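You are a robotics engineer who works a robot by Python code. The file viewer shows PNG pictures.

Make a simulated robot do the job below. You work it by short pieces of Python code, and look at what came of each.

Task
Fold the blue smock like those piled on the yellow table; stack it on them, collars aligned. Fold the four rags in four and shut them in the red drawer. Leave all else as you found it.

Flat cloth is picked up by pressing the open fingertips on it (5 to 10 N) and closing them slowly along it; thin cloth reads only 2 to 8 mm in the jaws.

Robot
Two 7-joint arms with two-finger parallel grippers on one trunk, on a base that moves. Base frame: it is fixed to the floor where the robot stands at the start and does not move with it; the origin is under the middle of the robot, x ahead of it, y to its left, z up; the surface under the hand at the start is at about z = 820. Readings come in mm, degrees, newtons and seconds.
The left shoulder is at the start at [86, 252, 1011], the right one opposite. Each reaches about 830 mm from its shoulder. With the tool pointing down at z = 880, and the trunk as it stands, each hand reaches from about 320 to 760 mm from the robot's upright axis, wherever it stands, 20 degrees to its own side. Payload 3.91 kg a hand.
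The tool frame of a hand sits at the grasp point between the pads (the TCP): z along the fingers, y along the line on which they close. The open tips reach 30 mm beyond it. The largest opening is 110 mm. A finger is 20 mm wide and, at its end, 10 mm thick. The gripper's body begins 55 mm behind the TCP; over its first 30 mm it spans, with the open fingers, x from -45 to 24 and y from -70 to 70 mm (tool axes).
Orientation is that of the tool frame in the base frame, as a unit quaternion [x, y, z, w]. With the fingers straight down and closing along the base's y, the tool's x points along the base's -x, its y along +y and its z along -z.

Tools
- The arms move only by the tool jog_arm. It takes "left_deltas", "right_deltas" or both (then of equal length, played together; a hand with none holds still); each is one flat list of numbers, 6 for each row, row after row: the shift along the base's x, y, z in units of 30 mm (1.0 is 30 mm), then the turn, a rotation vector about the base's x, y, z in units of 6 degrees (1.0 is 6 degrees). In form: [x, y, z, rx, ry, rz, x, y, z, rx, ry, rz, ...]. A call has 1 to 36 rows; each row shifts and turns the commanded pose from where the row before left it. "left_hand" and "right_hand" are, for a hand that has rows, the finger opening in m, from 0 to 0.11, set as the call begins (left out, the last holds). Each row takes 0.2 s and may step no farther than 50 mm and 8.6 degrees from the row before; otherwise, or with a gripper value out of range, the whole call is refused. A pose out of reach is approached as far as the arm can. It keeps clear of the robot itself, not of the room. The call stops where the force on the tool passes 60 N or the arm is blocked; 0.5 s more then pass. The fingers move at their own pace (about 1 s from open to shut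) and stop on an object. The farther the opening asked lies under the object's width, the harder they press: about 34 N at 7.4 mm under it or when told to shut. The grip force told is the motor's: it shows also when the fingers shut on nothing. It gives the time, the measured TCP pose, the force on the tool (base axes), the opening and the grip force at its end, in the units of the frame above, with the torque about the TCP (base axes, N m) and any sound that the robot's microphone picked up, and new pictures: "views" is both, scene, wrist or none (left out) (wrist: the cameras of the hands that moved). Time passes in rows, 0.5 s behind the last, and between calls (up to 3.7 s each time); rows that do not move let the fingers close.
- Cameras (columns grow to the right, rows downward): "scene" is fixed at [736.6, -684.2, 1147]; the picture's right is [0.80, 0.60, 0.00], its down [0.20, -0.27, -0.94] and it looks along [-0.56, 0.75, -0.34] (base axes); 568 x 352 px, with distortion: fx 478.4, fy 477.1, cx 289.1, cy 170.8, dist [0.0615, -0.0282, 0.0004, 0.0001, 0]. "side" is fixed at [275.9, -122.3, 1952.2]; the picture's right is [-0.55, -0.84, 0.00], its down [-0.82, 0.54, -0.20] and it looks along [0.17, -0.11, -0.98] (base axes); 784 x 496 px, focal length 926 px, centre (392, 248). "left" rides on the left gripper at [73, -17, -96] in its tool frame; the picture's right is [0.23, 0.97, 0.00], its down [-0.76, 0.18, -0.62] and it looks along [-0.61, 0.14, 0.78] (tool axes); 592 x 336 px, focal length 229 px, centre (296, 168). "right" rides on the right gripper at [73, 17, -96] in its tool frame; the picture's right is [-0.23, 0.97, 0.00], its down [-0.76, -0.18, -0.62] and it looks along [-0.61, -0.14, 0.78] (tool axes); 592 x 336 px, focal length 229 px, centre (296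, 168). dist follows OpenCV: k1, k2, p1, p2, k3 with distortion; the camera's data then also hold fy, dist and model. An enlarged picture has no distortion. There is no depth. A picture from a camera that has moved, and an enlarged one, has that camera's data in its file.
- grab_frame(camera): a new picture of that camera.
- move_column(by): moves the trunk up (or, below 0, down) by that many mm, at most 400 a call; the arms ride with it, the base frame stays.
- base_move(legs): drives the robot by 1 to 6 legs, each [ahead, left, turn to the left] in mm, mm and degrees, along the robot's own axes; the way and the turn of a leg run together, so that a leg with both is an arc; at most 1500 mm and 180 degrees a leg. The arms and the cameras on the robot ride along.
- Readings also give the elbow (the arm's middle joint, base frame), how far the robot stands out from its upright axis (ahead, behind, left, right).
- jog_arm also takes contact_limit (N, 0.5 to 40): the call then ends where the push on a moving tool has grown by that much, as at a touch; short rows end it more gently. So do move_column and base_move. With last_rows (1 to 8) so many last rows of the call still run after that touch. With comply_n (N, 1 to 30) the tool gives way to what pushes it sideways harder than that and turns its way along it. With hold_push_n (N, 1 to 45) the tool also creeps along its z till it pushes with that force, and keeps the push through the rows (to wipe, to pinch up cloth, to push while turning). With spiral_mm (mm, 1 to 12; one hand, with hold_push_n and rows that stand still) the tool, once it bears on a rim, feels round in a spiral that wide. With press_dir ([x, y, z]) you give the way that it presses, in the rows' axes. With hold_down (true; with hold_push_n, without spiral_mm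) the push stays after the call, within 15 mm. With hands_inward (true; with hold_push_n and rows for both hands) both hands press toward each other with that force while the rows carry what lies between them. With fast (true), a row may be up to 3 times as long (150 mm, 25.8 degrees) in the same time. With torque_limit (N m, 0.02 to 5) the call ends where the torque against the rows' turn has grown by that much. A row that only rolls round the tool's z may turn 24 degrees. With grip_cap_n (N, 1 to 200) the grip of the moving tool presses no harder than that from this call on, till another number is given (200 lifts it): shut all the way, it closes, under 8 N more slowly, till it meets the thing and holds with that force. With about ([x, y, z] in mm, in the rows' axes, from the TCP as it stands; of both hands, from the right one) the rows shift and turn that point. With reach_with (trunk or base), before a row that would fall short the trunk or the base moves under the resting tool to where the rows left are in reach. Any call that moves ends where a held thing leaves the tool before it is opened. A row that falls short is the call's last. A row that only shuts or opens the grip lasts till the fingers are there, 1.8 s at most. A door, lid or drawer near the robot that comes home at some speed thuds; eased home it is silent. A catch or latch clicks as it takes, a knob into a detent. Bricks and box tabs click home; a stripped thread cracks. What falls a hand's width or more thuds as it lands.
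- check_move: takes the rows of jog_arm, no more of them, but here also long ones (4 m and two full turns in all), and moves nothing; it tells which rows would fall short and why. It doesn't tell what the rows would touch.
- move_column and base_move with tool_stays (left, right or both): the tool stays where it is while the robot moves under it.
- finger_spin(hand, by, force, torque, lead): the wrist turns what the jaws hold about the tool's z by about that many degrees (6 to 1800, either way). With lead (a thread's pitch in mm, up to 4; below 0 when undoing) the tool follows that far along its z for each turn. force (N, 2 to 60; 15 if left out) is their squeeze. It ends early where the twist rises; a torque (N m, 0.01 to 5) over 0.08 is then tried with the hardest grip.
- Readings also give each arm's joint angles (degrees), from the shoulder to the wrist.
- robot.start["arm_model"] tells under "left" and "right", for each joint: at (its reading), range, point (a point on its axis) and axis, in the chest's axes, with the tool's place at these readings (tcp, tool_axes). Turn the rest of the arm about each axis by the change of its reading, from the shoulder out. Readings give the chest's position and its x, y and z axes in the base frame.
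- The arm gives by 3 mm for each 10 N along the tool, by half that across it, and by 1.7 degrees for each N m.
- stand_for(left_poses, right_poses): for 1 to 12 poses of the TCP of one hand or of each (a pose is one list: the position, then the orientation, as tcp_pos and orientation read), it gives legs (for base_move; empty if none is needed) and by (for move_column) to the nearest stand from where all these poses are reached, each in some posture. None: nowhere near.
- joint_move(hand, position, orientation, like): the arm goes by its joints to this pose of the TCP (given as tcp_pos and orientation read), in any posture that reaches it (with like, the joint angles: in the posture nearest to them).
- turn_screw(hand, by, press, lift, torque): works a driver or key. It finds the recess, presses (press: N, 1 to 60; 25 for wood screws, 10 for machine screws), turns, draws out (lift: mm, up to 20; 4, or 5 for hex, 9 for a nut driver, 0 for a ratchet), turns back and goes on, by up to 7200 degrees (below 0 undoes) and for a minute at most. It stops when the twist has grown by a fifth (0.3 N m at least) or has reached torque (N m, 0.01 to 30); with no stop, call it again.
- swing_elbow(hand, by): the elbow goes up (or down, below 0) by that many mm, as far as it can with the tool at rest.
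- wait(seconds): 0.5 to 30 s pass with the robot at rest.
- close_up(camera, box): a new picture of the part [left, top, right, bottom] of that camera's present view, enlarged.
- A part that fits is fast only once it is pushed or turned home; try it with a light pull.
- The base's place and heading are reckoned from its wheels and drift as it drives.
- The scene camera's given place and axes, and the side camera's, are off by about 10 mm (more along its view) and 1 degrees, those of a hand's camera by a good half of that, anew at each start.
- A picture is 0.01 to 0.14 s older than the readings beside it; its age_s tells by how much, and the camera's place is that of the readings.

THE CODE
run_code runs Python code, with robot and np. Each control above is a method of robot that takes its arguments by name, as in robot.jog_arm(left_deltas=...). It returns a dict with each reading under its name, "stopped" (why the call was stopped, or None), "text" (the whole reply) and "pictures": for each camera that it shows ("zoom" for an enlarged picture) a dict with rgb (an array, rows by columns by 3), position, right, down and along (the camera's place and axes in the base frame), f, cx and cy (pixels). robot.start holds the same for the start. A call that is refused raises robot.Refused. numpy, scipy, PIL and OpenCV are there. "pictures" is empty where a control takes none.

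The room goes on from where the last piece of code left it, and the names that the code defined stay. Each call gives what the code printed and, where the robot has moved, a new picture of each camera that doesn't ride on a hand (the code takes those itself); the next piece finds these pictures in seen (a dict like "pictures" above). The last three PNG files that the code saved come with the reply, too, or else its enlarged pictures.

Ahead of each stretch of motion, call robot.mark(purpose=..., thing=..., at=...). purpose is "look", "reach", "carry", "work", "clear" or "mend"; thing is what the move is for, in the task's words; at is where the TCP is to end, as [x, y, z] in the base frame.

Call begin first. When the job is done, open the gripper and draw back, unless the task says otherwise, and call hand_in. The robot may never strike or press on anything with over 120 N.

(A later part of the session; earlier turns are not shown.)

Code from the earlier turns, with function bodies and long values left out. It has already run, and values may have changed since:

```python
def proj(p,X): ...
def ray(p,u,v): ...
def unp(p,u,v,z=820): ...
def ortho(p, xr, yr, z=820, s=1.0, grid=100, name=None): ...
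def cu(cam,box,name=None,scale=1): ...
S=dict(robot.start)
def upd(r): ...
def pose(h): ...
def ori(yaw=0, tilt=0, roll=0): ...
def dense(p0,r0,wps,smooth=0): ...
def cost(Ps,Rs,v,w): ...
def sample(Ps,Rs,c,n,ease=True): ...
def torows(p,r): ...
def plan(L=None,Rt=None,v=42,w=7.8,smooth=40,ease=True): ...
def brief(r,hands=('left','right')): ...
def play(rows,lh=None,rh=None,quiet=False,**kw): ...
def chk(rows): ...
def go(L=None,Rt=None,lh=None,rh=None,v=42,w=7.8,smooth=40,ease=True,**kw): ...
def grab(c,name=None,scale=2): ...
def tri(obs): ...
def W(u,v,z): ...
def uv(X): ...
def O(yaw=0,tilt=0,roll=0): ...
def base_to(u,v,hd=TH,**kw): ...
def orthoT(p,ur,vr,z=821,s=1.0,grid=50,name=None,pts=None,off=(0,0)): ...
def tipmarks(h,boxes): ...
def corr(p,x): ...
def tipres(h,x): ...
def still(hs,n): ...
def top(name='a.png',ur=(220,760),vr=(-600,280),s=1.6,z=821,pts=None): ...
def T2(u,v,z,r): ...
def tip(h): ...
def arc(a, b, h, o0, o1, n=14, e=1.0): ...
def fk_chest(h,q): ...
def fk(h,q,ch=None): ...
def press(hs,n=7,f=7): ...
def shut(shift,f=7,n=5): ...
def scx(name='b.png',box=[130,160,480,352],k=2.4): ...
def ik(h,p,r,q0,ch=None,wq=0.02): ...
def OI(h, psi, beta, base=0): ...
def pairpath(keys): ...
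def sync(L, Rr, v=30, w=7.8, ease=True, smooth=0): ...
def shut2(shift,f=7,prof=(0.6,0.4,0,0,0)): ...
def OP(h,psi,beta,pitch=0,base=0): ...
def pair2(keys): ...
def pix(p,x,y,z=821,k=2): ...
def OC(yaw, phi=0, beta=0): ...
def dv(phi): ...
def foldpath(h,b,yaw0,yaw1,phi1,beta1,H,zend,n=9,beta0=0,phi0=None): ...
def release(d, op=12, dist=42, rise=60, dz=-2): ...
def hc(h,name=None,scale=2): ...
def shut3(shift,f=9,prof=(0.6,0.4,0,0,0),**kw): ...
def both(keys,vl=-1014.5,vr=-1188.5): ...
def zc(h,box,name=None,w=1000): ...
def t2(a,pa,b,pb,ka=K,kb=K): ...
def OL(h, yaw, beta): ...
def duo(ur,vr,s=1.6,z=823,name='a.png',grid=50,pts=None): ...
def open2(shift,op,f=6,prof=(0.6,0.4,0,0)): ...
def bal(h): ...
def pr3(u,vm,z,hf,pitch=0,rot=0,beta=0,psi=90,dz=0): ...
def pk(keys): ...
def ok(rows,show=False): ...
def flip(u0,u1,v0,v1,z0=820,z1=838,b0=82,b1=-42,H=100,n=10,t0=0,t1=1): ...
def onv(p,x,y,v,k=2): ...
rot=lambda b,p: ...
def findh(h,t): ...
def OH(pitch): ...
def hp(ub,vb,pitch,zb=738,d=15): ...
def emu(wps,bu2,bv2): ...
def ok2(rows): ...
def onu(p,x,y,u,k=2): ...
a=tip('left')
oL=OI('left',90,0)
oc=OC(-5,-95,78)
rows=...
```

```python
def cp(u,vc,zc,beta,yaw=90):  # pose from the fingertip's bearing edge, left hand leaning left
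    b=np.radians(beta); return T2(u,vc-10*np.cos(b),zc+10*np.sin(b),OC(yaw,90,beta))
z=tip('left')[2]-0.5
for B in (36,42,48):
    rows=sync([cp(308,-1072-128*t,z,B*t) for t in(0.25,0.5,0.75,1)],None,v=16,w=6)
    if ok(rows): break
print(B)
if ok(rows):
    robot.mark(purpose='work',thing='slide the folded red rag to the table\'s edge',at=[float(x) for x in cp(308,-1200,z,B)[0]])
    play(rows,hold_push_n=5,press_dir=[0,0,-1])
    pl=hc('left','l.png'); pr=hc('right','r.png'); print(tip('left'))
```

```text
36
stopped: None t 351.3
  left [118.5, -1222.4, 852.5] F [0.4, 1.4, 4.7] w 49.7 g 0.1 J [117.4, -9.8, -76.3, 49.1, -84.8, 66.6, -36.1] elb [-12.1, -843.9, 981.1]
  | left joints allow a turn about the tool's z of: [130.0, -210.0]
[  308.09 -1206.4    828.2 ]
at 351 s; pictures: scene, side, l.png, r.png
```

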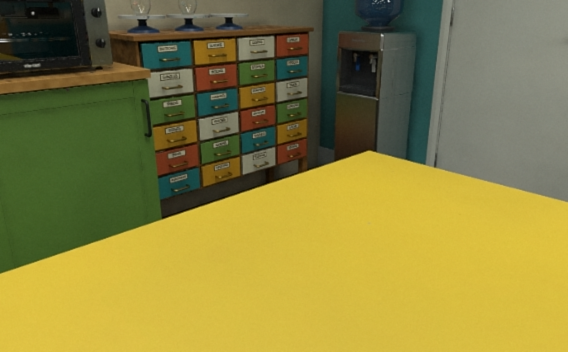

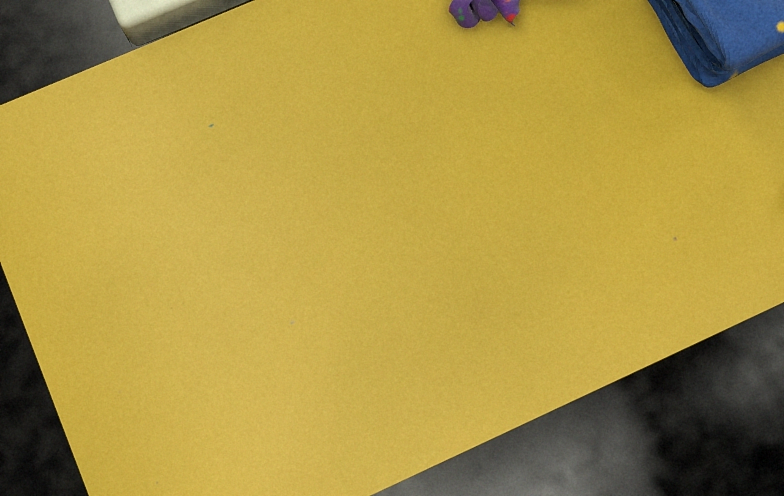

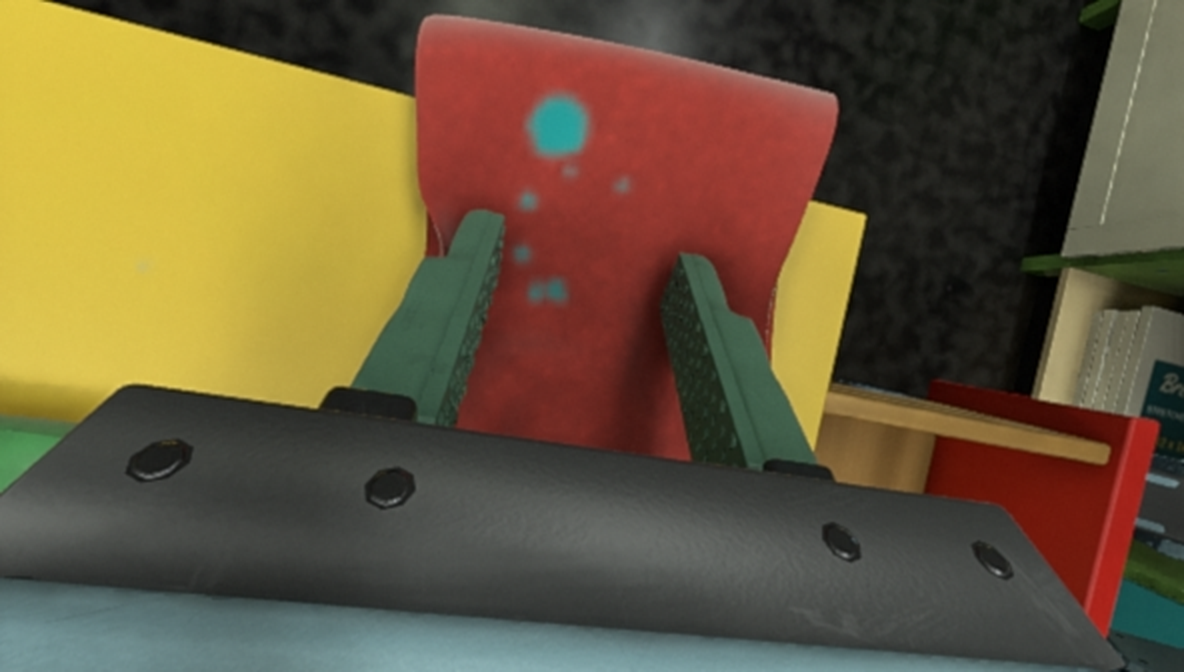

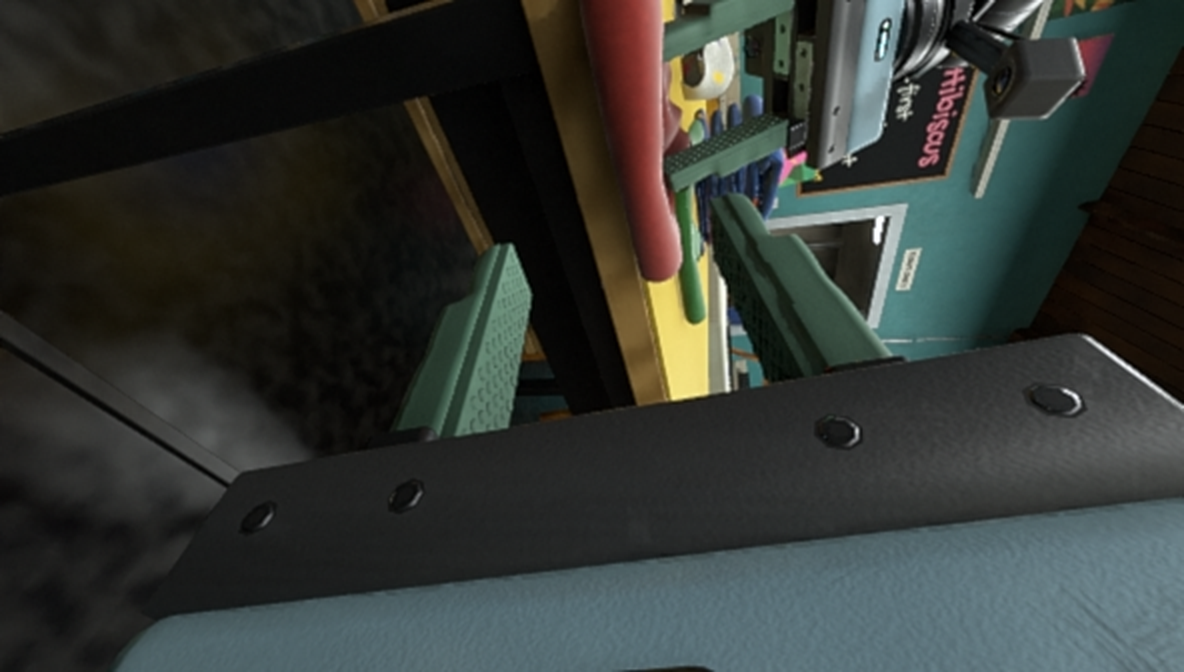

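```python
print('spine',pix(pl,425,17,828),pix(pl,837,97,828),'table edge',pix(pl,400,96,820),pix(pl,865,214,820))
print('wall top at front',onu(pl,1108,447,36),onu(pl,1108,465,36),'front top',onu(pl,1130,420,36),'front bottom',onu(pl,932,381,36),'floor',onu(pl,925,490,36))
print([onv(pr,*xy,-1262) for xy in((600,60),(660,60),(645,275),(678,270))])
rows=sync(None,[T2(305,-1290,821,oc),T2(306,-1248,821,oc)],v=16)
if ok(rows):
    robot.mark(purpose='reach',thing='folded red rag, its overhanging fold',at=[float(x) for x in T2(306,-1248,821,oc)[0]])
    r=play(rows); r=play(still(['right'],5),rh=0)
    pl=hc('left','l.png'); pr=hc('right','r.png')
```

```text
spine [  364.74 -1263.75] [  240.64 -1272.51] table edge [  370.44 -1244.37] [  217.37 -1242.17]
wall top at front [   36.  -1173.9   780.6] [   36.  -1165.4   782.1] front top [   36.  -1188.9   786.4] front bottom [   36.  -1190.2   678.1] floor [   36.  -1115.6   690.1]
[array([  265.5, -1262. ,   815.2]), array([  269.7, -1262. ,   834.7]), array([  357., -1262.,   814.]), array([  355.9, -1262. ,   829.5])]
stopped: None t 352.9
  right [100.1, -1308.9, 827.4] F [-0.1, 2.2, -0.2] w 57.6 g 0.1 J [72.8, 39.5, -19.8, 72.2, -59.2, 84.7, -167.2] elb [-246.0, -1437.0, 824.9]
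  | right joints allow a turn about the tool's z of: [360.0, -10.0]
stopped: None t 354.7
  right [99.9, -1308.8, 827.2] F [-0.3, 2.2, -0.5] w 3.4 g 34.0 J [72.7, 39.5, -19.8, 72.2, -59.2, 84.7, -167.2] elb [-246.0, -1437.0, 824.9]
  | right joints allow a turn about the tool's z of: [360.0, -10.0]
at 355 s; pictures: scene, side, l.png, r.png
```

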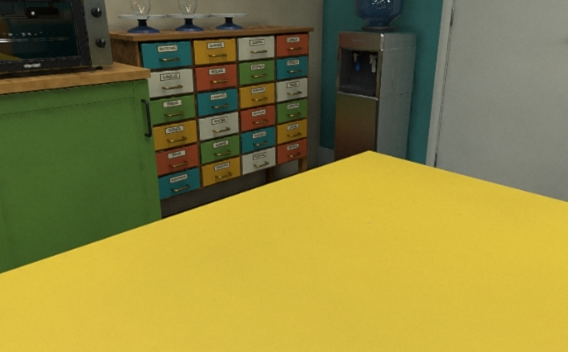

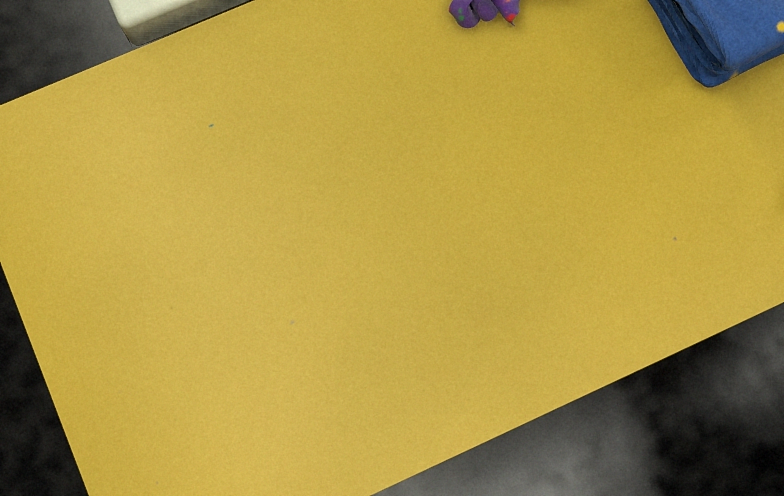

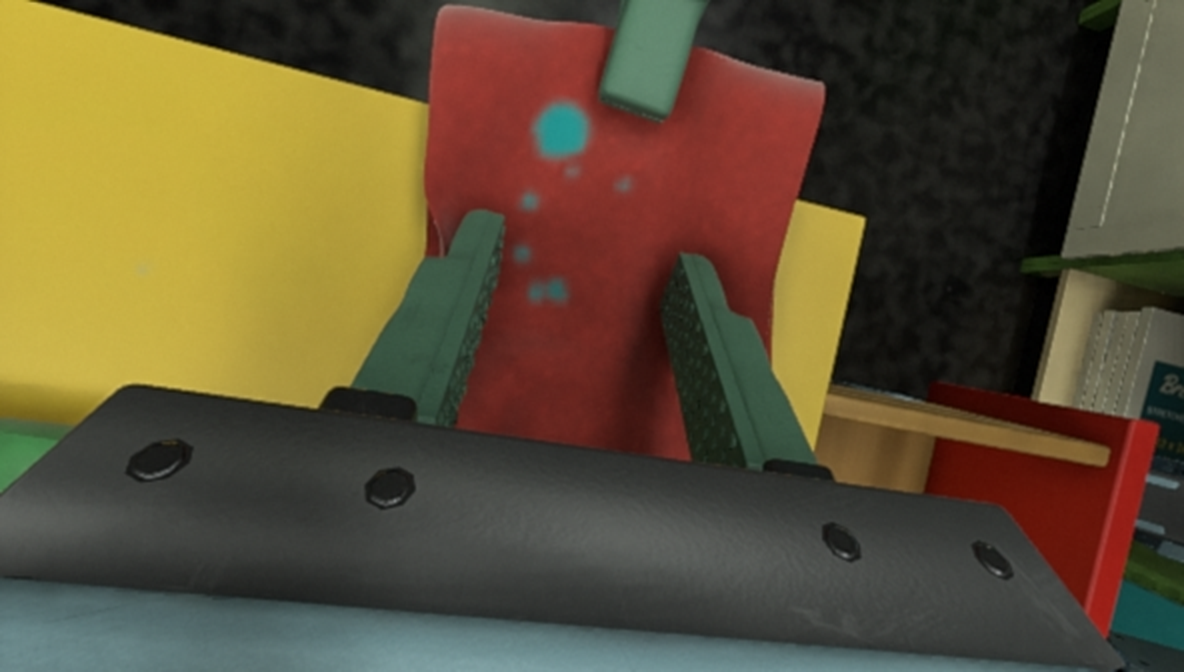

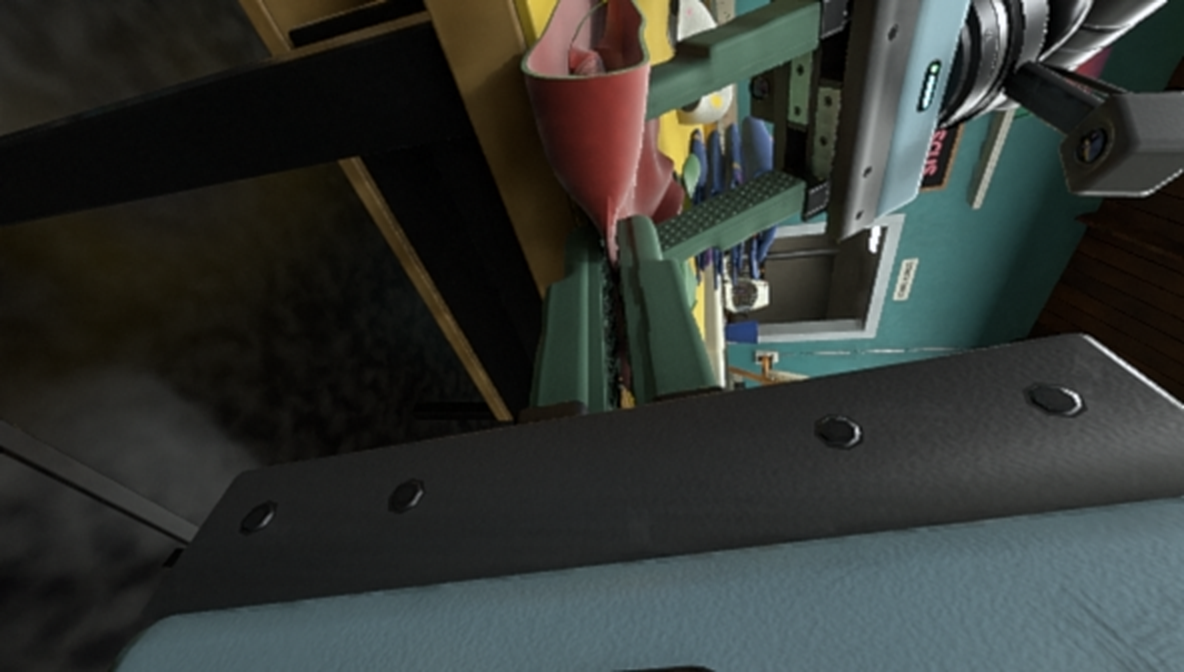

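```python
def merge(B,A,d):
    n=max(len(A)+d,len(B)); Lr=np.zeros((n,6)); Rr=np.zeros((n,6)); Lr[:len(B)]=B; Rr[d:d+len(A)]=A
    return {'left':Lr,'right':Rr}
B=plan([T2(306,-1180,870,OC(90,90,36)),T2(270,-1020,940,OC(50,90,30)),T2(190,-860,940,OC(0,90,32))],None,v=46,w=8.4)['left']
A=plan(None,[T2(306,-1246,850,OC(-4,-94,66)),T2(303,-1228,905,OC(-2,-92,38)),T2(285,-1212,950,OC(0,-90,12)),T2(215,-1212,955,O(0)),T2(140,-1215,935,O(0))],v=24,w=7)['right']
rows=merge(B,A,3)
if ok(rows):
    robot.mark(purpose='carry',thing='folded red rag into the red drawer',at=[float(x) for x in T2(140,-1052,703,OC(0,-90,-18))[0]])
    play(rows); pl=hc('left','l.png'); pr=hc('right','r.png')
```

```text
stopped: None t 359.1
  left [55.6, -863.9, 963.6] F [0.0, 0.0, -0.1] w 49.7 g 0.0 J [115.9, 49.9, -58.6, 112.5, -71.5, 86.0, -115.4] elb [-48.1, -511.0, 994.1]
  right [-51.4, -1222.4, 964.4] F [0.4, 0.2, -0.7] w 3.2 g 34.4 J [140.5, 50.4, -82.1, 120.2, -71.0, 101.7, -107.4] elb [-211.2, -1477.0, 1082.0]
  | left joints allow a turn about the tool's z of: [60.0, -310.0] | right joints allow a turn about the tool's z of: [280.0, -60.0]
at 360 s; pictures: scene, side, l.png, r.png
```

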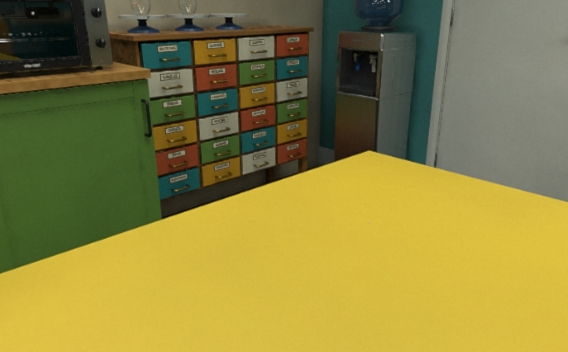

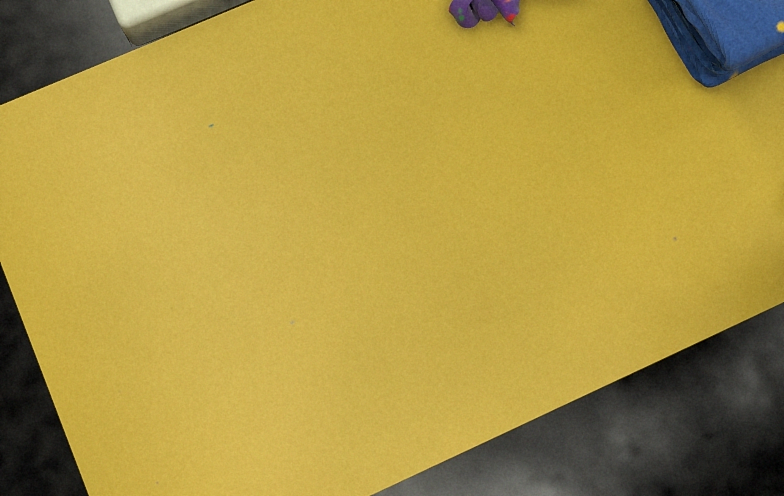

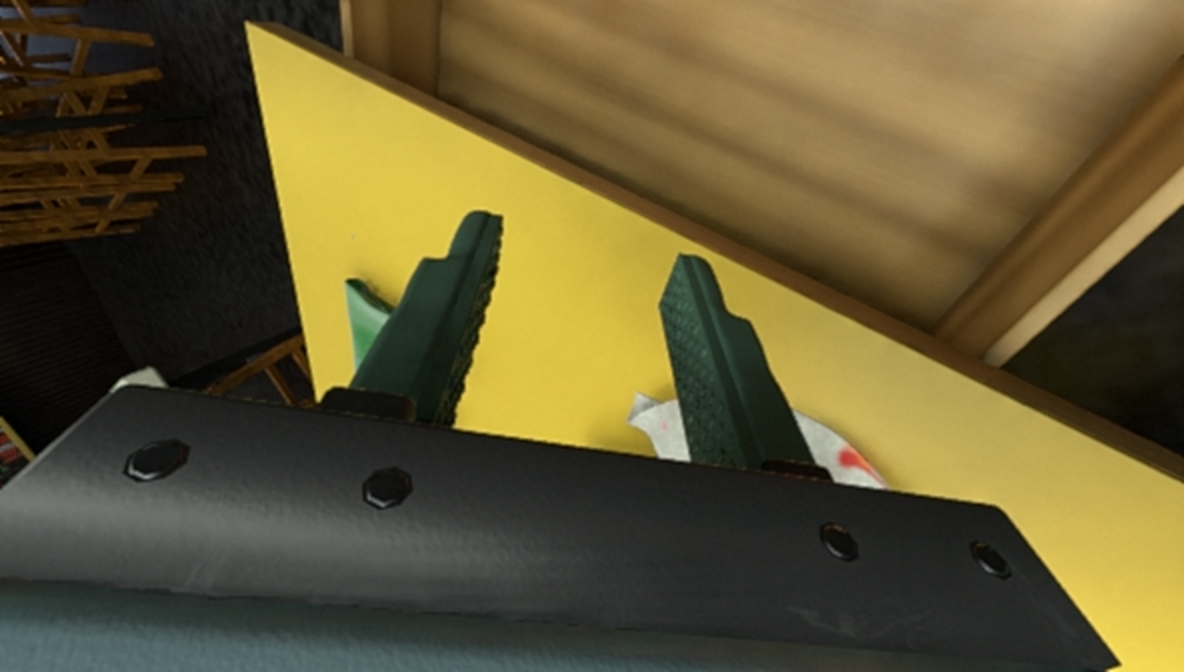

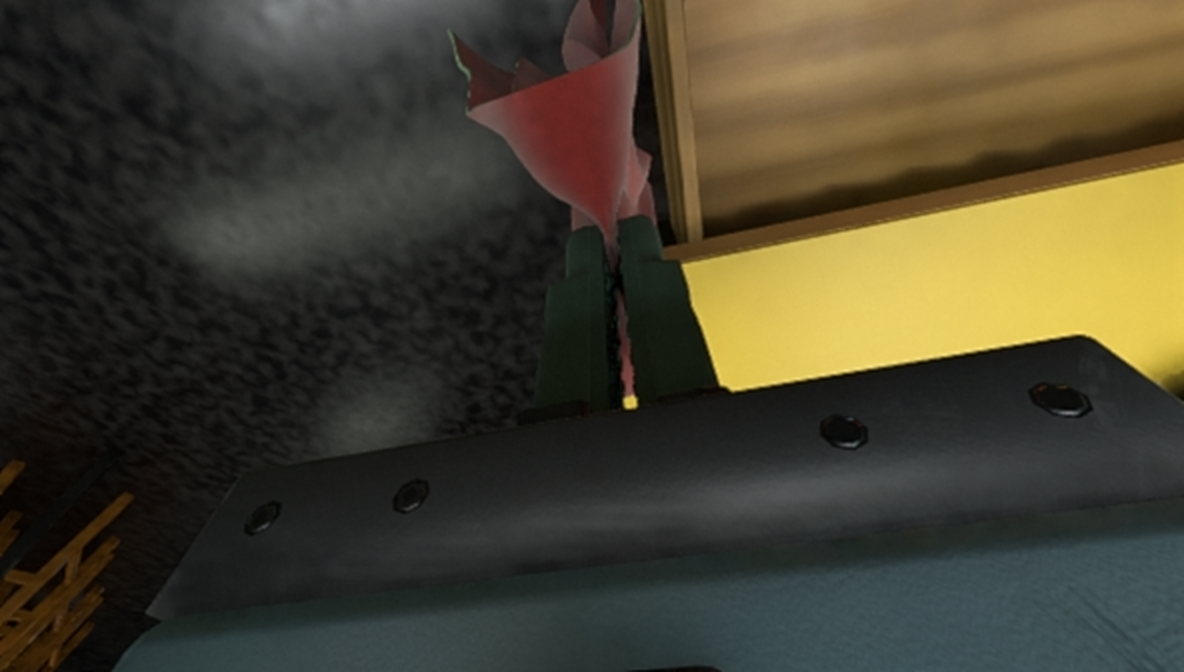

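```python
z2=zc('right',[200,0,380,130],'b.png')
print('wall',[pix(pr,x,y,781).round() for x,y in((665,5),(685,5),(688,240),(703,240))],'left wall',pix(pl,985,360,781),pix(pl,935,333,688),'right wall',pix(pl,438,90,688),pix(pl,353,55,781))
def dr(u,v,z,b): return T2(u,v,z,OC(0,-90,b))
wp=[dr(140,-1222,880,0),dr(140,-1212,838,-4),dr(140,-1172,808,-10),dr(140,-1125,785,-15),dr(140,-1085,748,-18),dr(140,-1058,718,-20),dr(140,-1044,706,-20)]
rows=sync(None,wp,v=20)
if ok(rows):
    play(rows); pl=hc('left','l.png'); pr=hc('right','r.png'); print(tip('right'))
```

```text
wall [array([   96., -1174.]), array([   99., -1165.]), array([  226., -1177.]), array([  229., -1168.])] left wall [ 228.35 -708.59] [ 262.57 -707.39] right wall [  248.36 -1182.88] [  217.87 -1178.15]
stopped: None t 363.6
  right [-23.6, -1042.1, 735.4] F [0.0, -0.7, 2.6] w 3.4 g 33.8 J [120.8, 7.4, -102.9, 100.4, -95.4, 97.6, -85.7] elb [-69.0, -1273.0, 983.0]
  | right joints allow a turn about the tool's z of: [260.0, -80.0]
[  139.85 -1043.2    707.2 ]
at 364 s; pictures: scene, side, b.png, l.png, r.png
```

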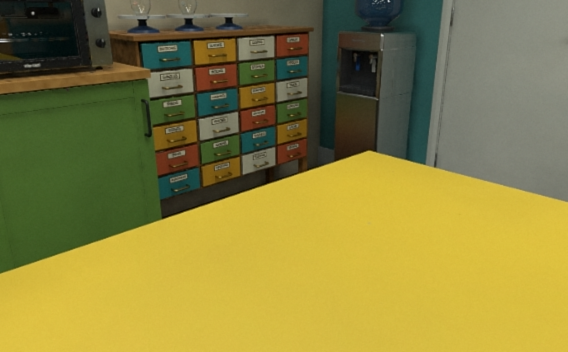

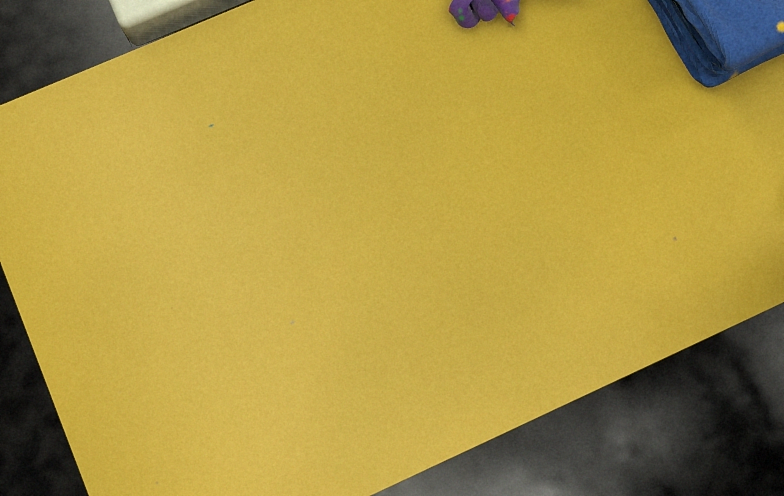

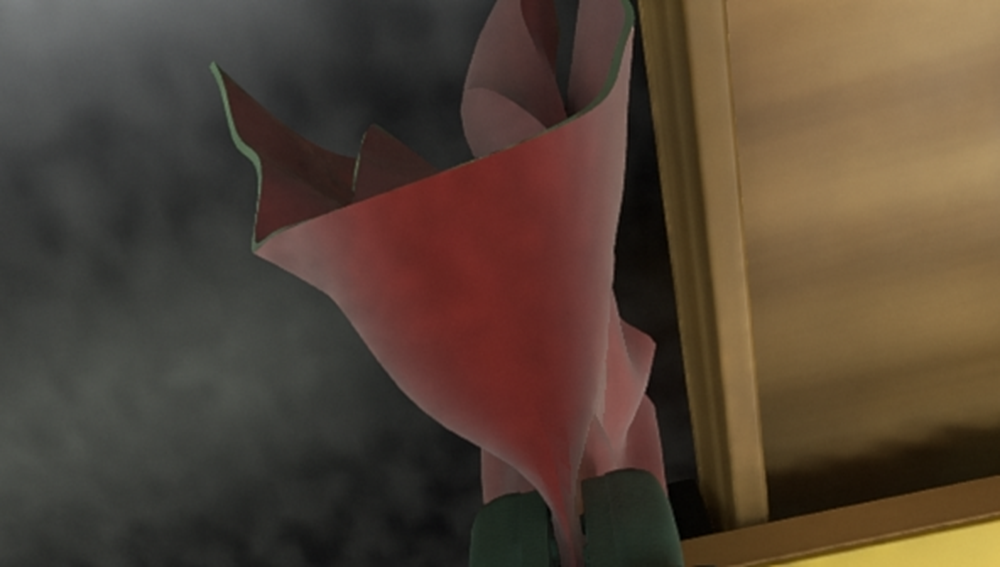

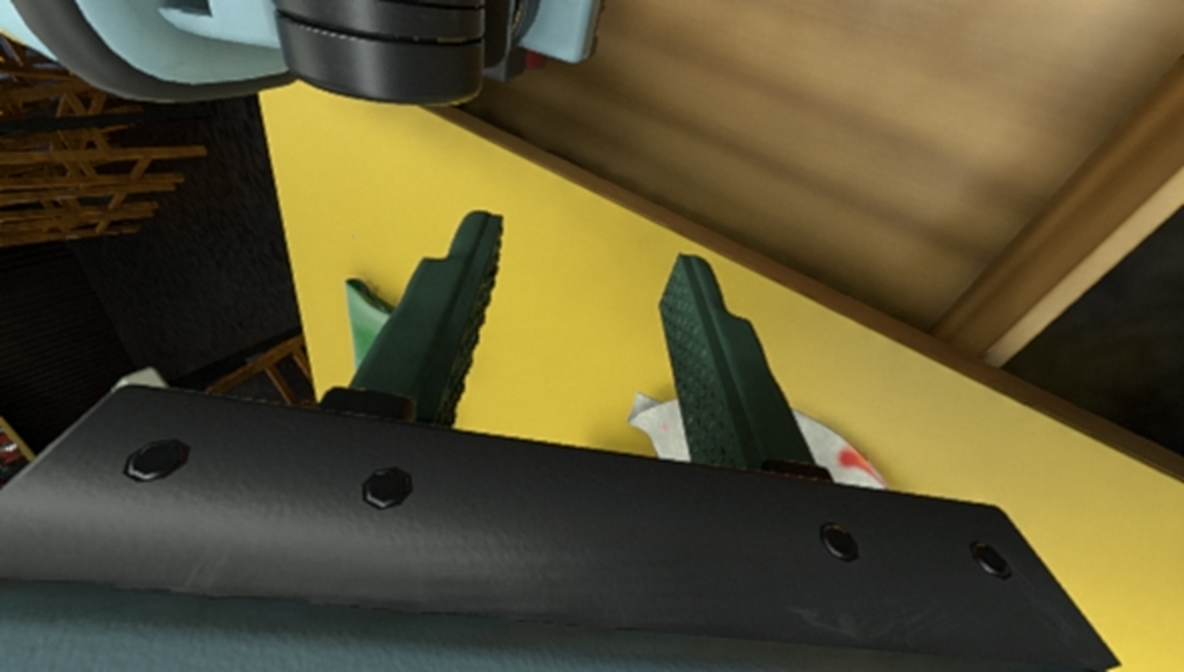

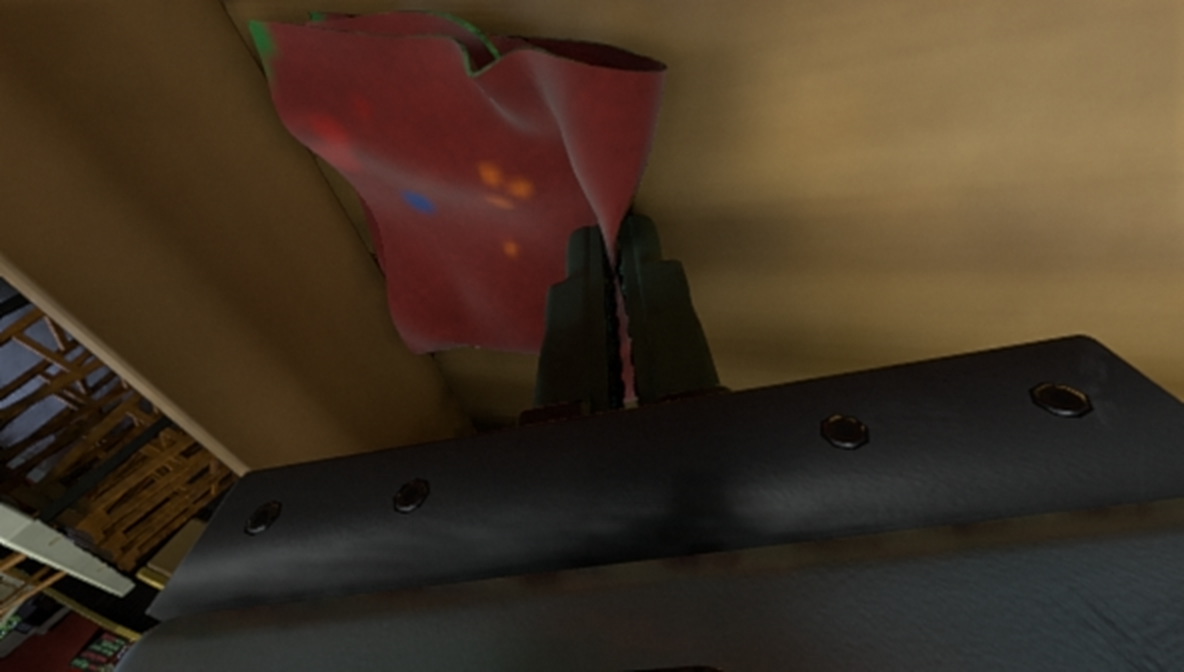

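```python
print(S['right_moment'],S['right_contact_force'],uv(S['right_moment']))
print([ (z,pix(pr,222,5,z).round(),pix(pr,440,375,z).round()) for z in(688,695,702)])
rows=sync(None,[dr(141,-1042,710,-19),dr(141,-1024,712,-14),dr(141,-1006,716,-9)],v=8,w=4)
if ok(rows):
    robot.mark(purpose='clear',thing='let go of the red rag in the drawer',at=[float(x) for x in dr(150,-1100,900,5)[0]])
    play(rows,rh=14)
    rows=plan(None,[dr(141,-1008,770,-3),dr(145,-1040,850,0),dr(150,-1100,900,5)],v=32)
    if ok(rows): play(rows)
    pr=hc('right','r.png'); orthoT(pr,(0,260),(-1220,-900),s=2.6,z=698,name='a.png')
```

```text
[-0.08, -0.05, 0.01] [0.0, -0.7, 2.6] [-0.07 -0.06  0.01]
[(688, array([   54., -1168.]), array([  227., -1175.])), (695, array([   55., -1159.]), array([  219., -1165.])), (702, array([   56., -1149.]), array([  211., -1155.]))]
stopped: None t 365.3
  right [-17.5, -1011.6, 744.8] F [0.1, 0.0, -0.3] w 14.4 g 0.1 J [119.5, 8.9, -98.4, 101.5, -96.4, 91.1, -87.1] elb [-72.1, -1280.9, 978.1]
  | right joints allow a turn about the tool's z of: [260.0, -80.0]
stopped: None t 367.4
  right [-24.7, -1112.6, 930.0] F [0.2, 0.5, -0.2] w 14.4 g 0.1 J [130.9, 33.9, -78.0, 116.1, -78.1, 96.1, -95.9] elb [-134.2, -1412.1, 1052.2]
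  | right joints allow a turn about the tool's z of: [280.0, -70.0]
at 367 s; pictures: scene, side, r.png, a.png
```

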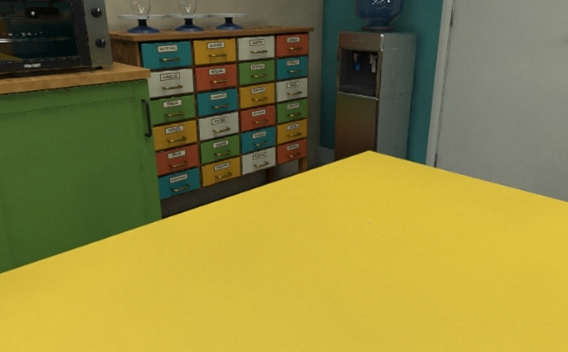

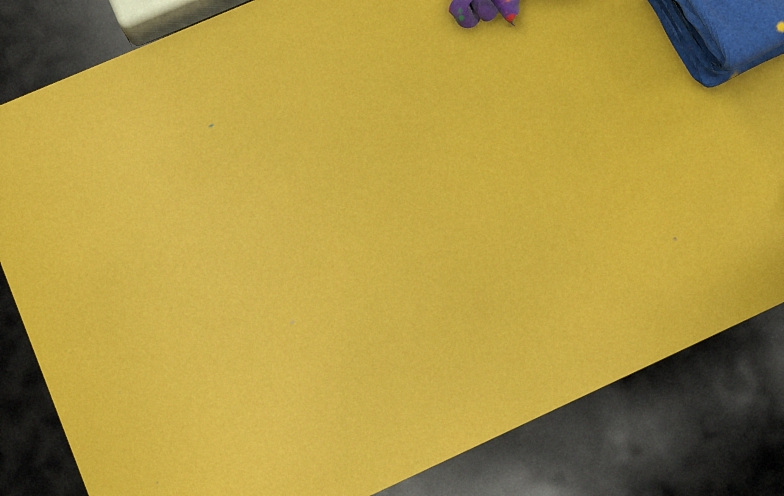

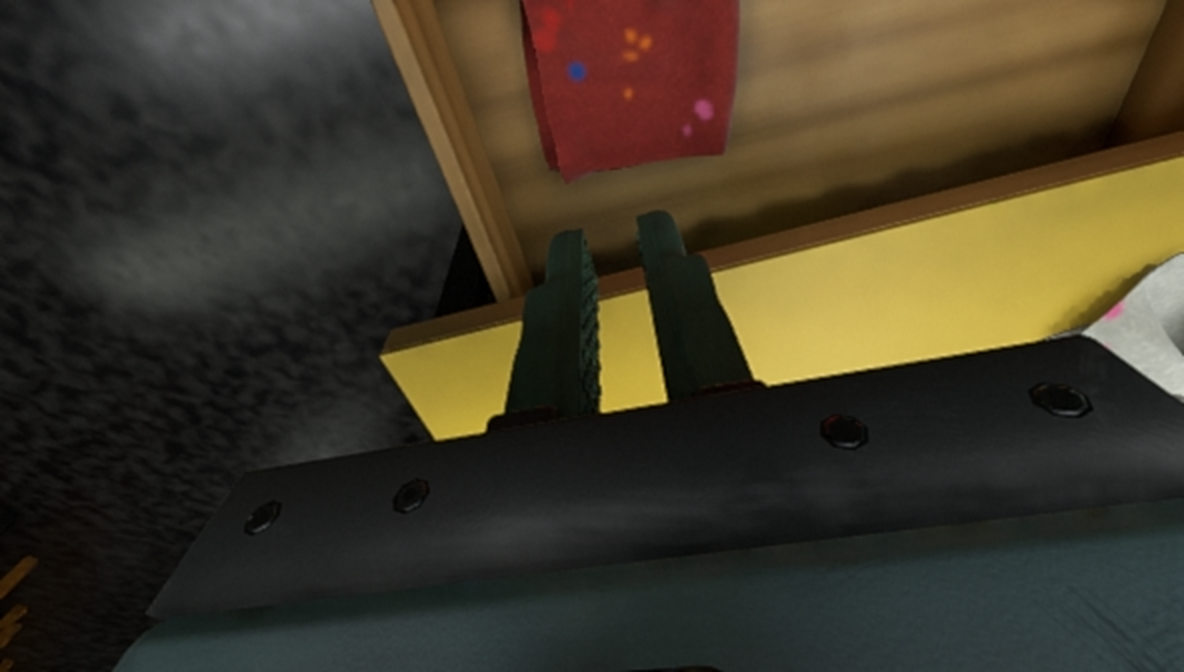

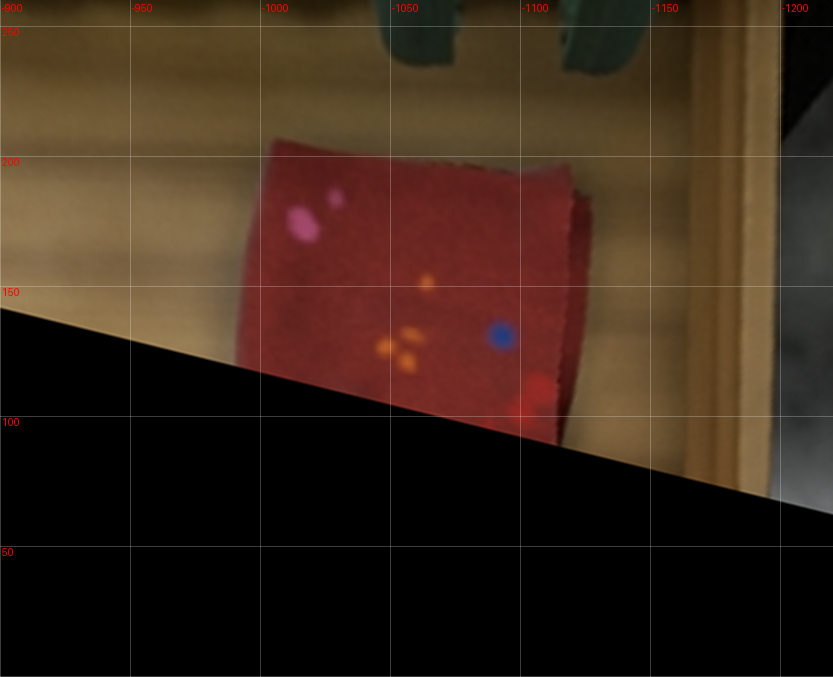

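```python
ot=O(0,24)
robot.mark(purpose='reach',thing='folded green rag, to slide it to the table\'s end',at=[float(x) for x in T2(462,-1064,830,ot)[0]])
rows=plan(None,[T2(300,-1075,915,O(0,14)),T2(440,-1064,890,ot)],v=40)
if ok(rows) and ok(plan(None,[T2(440,-1064,890,ot),T2(462,-1064,826,ot)])):
    play(rows,rh=50)
    pr=hc('right','r.png'); orthoT(pr,(340,600),(-1270,-940),s=2.4,z=828,name='a.png')
```

```text
stopped: None t 369.8
  right [256.8, -1118.3, 917.3] F [-1.5, 0.6, -0.5] w 50.4 g 0.1 J [131.3, 8.7, -86.9, 57.8, -105.4, 81.2, -130.3] elb [-71.1, -1280.0, 1052.8]
  | right joints allow a turn about the tool's z of: [310.0, -40.0]
at 370 s; pictures: scene, side, r.png, a.png
```

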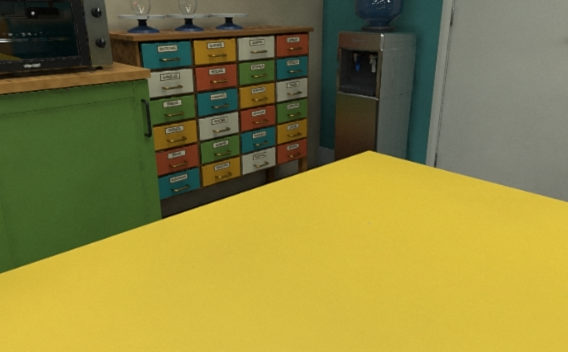

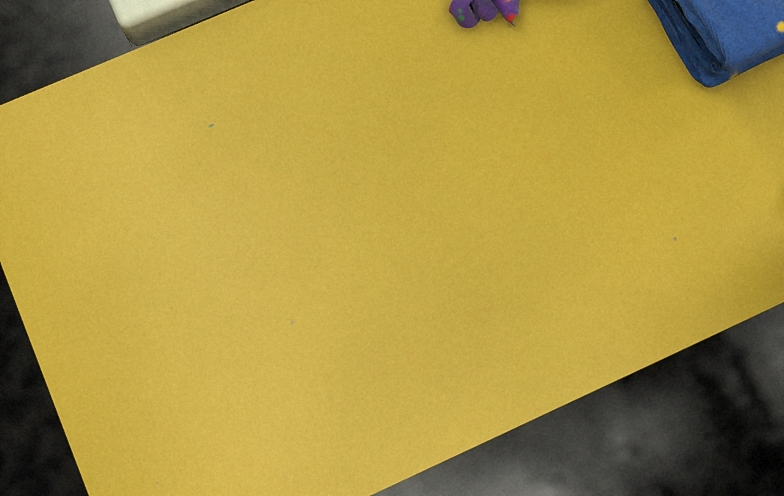

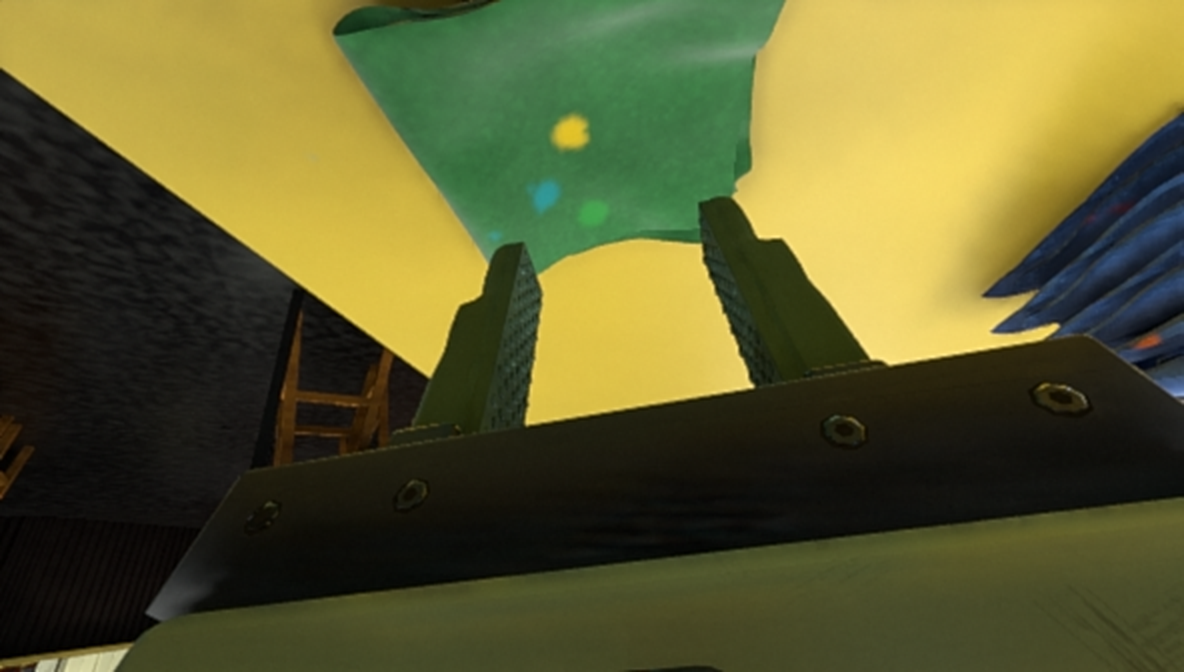

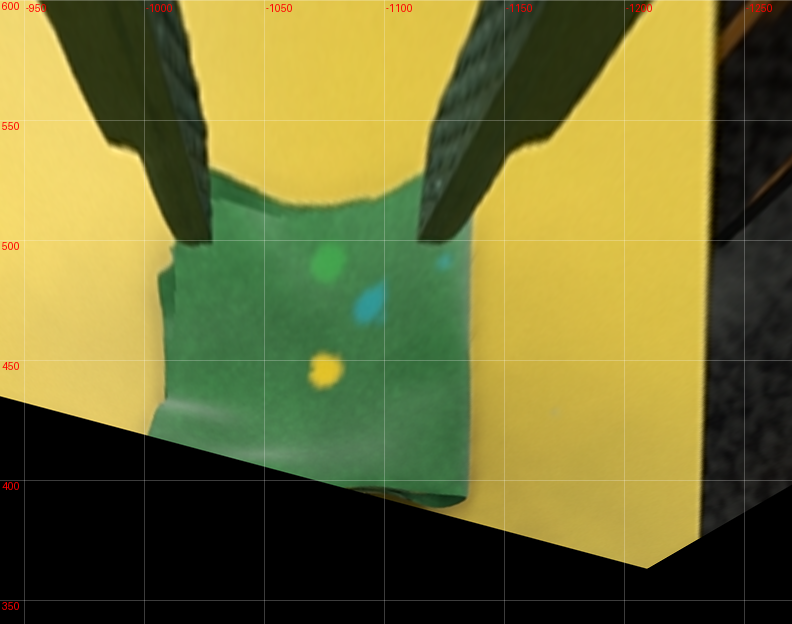

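```python
go(None,[T2(464,-1058,832,ot)],v=22,quiet=True)
play(still(['right'],6),hold_push_n=5,press_dir=[0,0,-1]); z=tip('right')[2]; print(tip('right'))
rows=sync(None,[T2(316,-1198,z,ot)],v=20)
if ok(rows):
    robot.mark(purpose='work',thing='slide the folded green rag to the table\'s edge',at=[float(x) for x in T2(316,-1198,z,ot)[0]])
    play(rows,hold_push_n=5,press_dir=[0,0,-1])
    pr=hc('right','r2.png')
    rows=plan(None,[T2(314,-1200,872,O(0,20)),T2(305,-1290,890,OC(-3,-93,40)),T2(302,-1318,845,OC(-5,-95,70)),T2(303,-1312,822,oc)],v=30,w=8.2,smooth=25)
    if ok(rows):
        robot.mark(purpose='reach',thing='folded green rag, its overhanging fold',at=[float(x) for x in T2(306,-1248,821,oc)[0]])
        play(rows,rh=58); pr=hc('right','r.png'); print([onv(pr,*xy,-1268) for xy in((600,60),(660,60),(645,275),(678,270))])
```

```text
stopped: None t 372.4
  right [280.4, -1115.3, 851.6] F [-1.3, 0.1, 6.5] w 50.4 g 0.4 J [125.5, 4.2, -88.7, 48.1, -107.4, 74.2, -134.1] elb [-65.0, -1254.0, 1017.9]
  | right joints allow a turn about the tool's z of: [320.0, -40.0]
[  463.55 -1057.62   824.16]
stopped: None t 375.2
  right [112.8, -1230.8, 852.7] F [0.2, 1.4, 4.5] w 50.4 g 0.1 J [125.9, 43.1, -89.2, 106.5, -110.6, 80.1, -115.0] elb [-168.0, -1452.0, 1019.0]
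  | right joints allow a turn about the tool's z of: [310.0, -60.0]
stopped: None t 378.5
  right [86.6, -1371.9, 825.1] F [0.2, 2.4, -0.4] w 58.4 g 0.1 J [75.9, 43.7, -20.4, 62.9, -55.6, 92.4, -172.5] elb [-249.0, -1456.1, 845.0]
  | right joints allow a turn about the tool's z of: [360.0, 0.0]
[array([  262.1, -1268. ,   816.1]), array([  266. , -1268. ,   834.3]), array([  346.7, -1268. ,   815.4]), array([  345.7, -1268. ,   829.8])]
at 379 s; pictures: scene, side, r2.png, r.png
```

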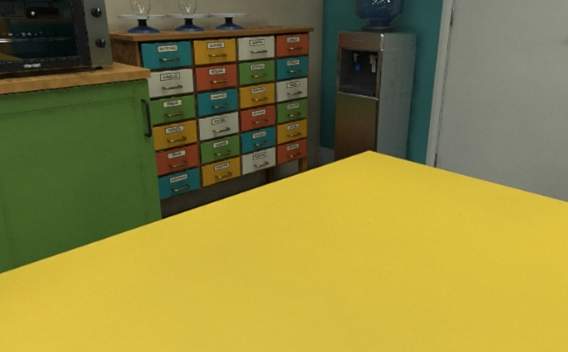

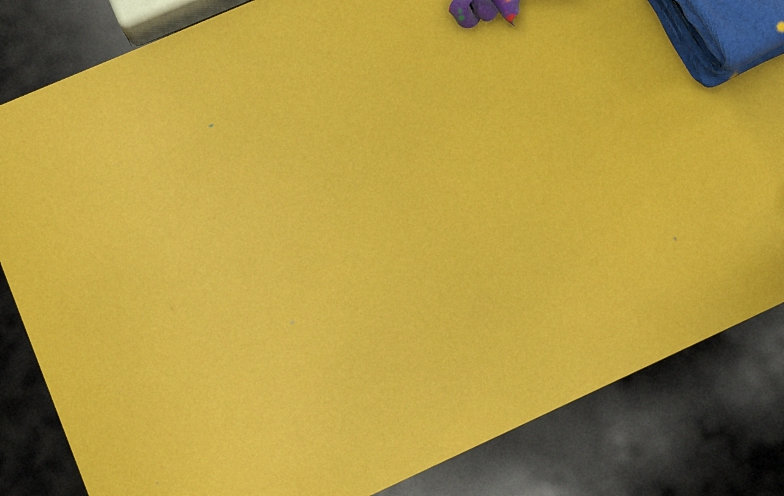

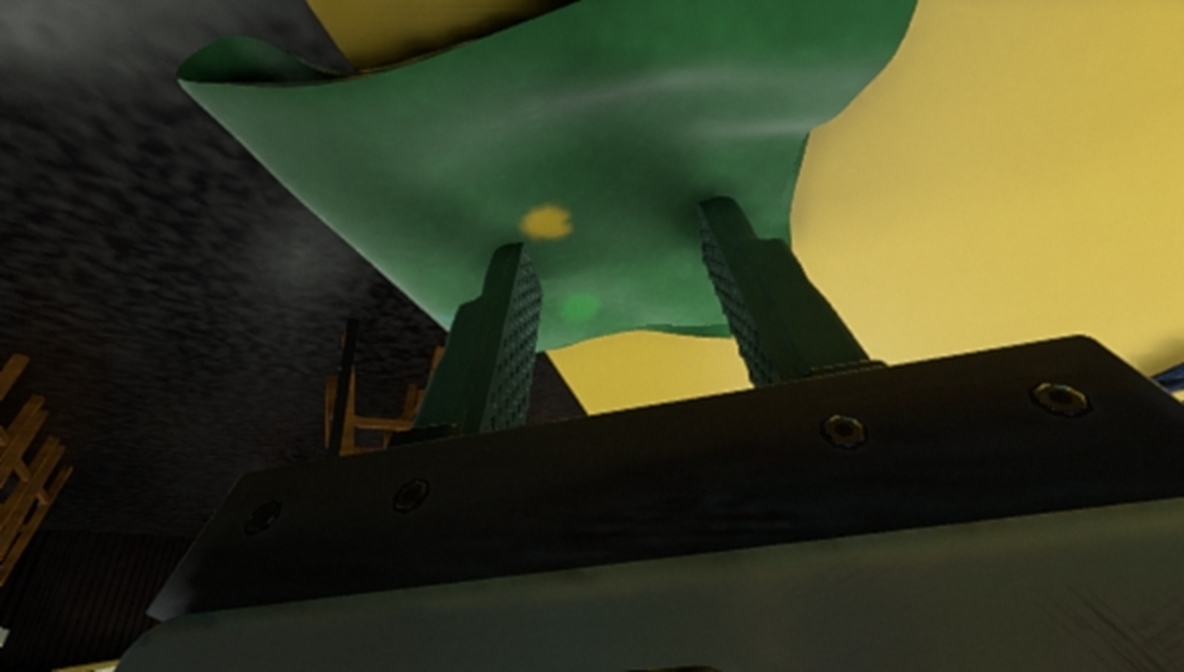

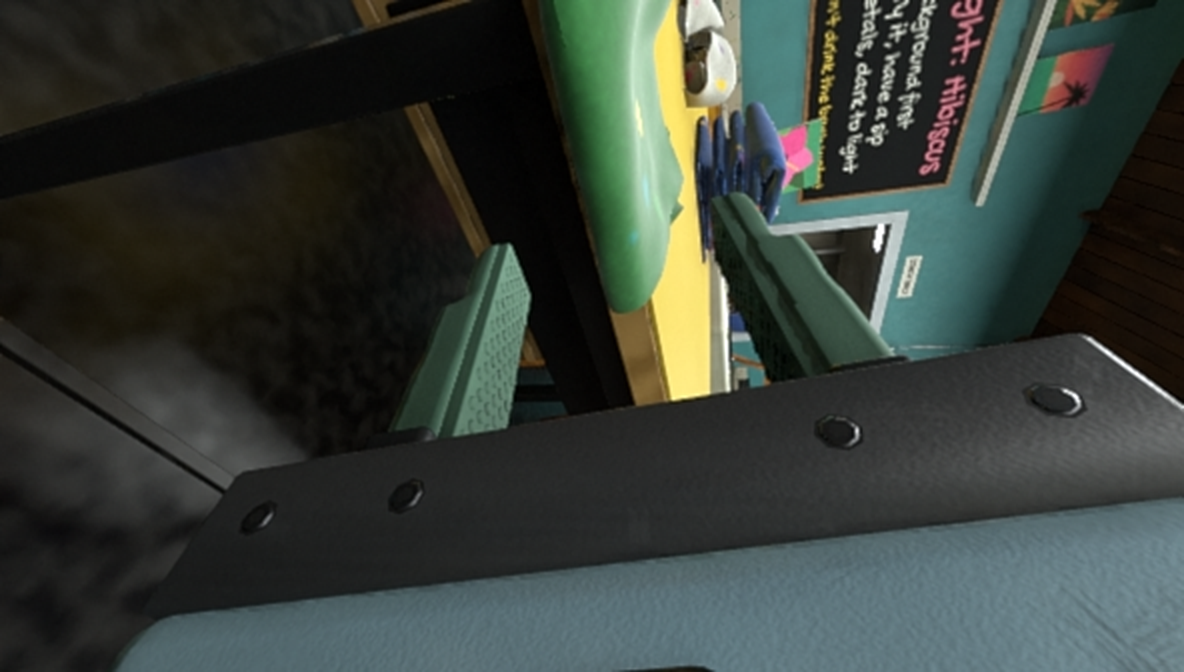

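```python
print([onv(pr,*xy,-1270) for xy in((560,80),(590,220),(625,312))])
rows=sync(None,[T2(307,-1290,816,oc),T2(309,-1248,816,oc)],v=16)
if ok(rows):
    r=play(rows); r=play(still(['right'],5),rh=0); pr=hc('right','r2.png')
    if S['right_gripper_width']>2.5:
        B=plan([T2(170,-560,930,OC(0,90,40))],None,v=36,w=8.4)['left']
        A=plan(None,[T2(308,-1246,850,OC(-4,-94,66)),T2(303,-1225,910,OC(-2,-92,38)),T2(270,-1170,962,OC(0,-90,14)),T2(170,-1020,960,OC(0,-90,12)),T2(148,-860,925,OC(0,-90,22))],v=26,w=7)['right']
        rows=merge(B,A,0)
        if ok(rows):
            robot.mark(purpose='carry',thing='folded green rag into the red drawer',at=[float(x) for x in dr(148,-955,708,30)[0]])
            play(rows); pl=hc('left','l.png'); pr=hc('right','r.png')
```

```text
[array([  264.5, -1270. ,   802.4]), array([  315.7, -1270. ,   798.9]), array([  365.6, -1270. ,   802.8])]
stopped: None t 380.1
  right [102.6, -1308.7, 822.9] F [-0.2, 2.1, -0.5] w 58.4 g 0.1 J [73.7, 40.4, -22.0, 71.8, -58.3, 83.6, -167.7] elb [-244.9, -1441.0, 826.8]
  | right joints allow a turn about the tool's z of: [360.0, -10.0]
stopped: None t 381.9
  right [102.6, -1308.7, 823.0] F [-0.2, 2.2, -0.2] w 3.8 g 33.9 J [73.7, 40.4, -22.0, 71.8, -58.3, 83.6, -167.7] elb [-244.9, -1441.0, 826.8]
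  | right joints allow a turn about the tool's z of: [360.0, -10.0]
stopped: None t 387.1
  left [83.0, -560.5, 952.5] F [0.1, -0.1, 0.0] w 49.7 g 0.0 J [102.7, 81.2, -49.5, 87.7, -53.7, 100.8, -164.6] elb [-190.0, -400.0, 1003.8]
  right [10.1, -883.7, 952.6] F [0.5, 0.9, -0.4] w 3.8 g 33.4 J [126.8, 1.7, -72.2, 93.6, -87.9, 85.6, -87.4] elb [-62.9, -1241.2, 1034.0]
  | left joints allow a turn about the tool's z of: [10.0, -340.0] | right joints allow a turn about the tool's z of: [260.0, -80.0]
at 388 s; pictures: scene, side, r2.png, l.png, r.png
```

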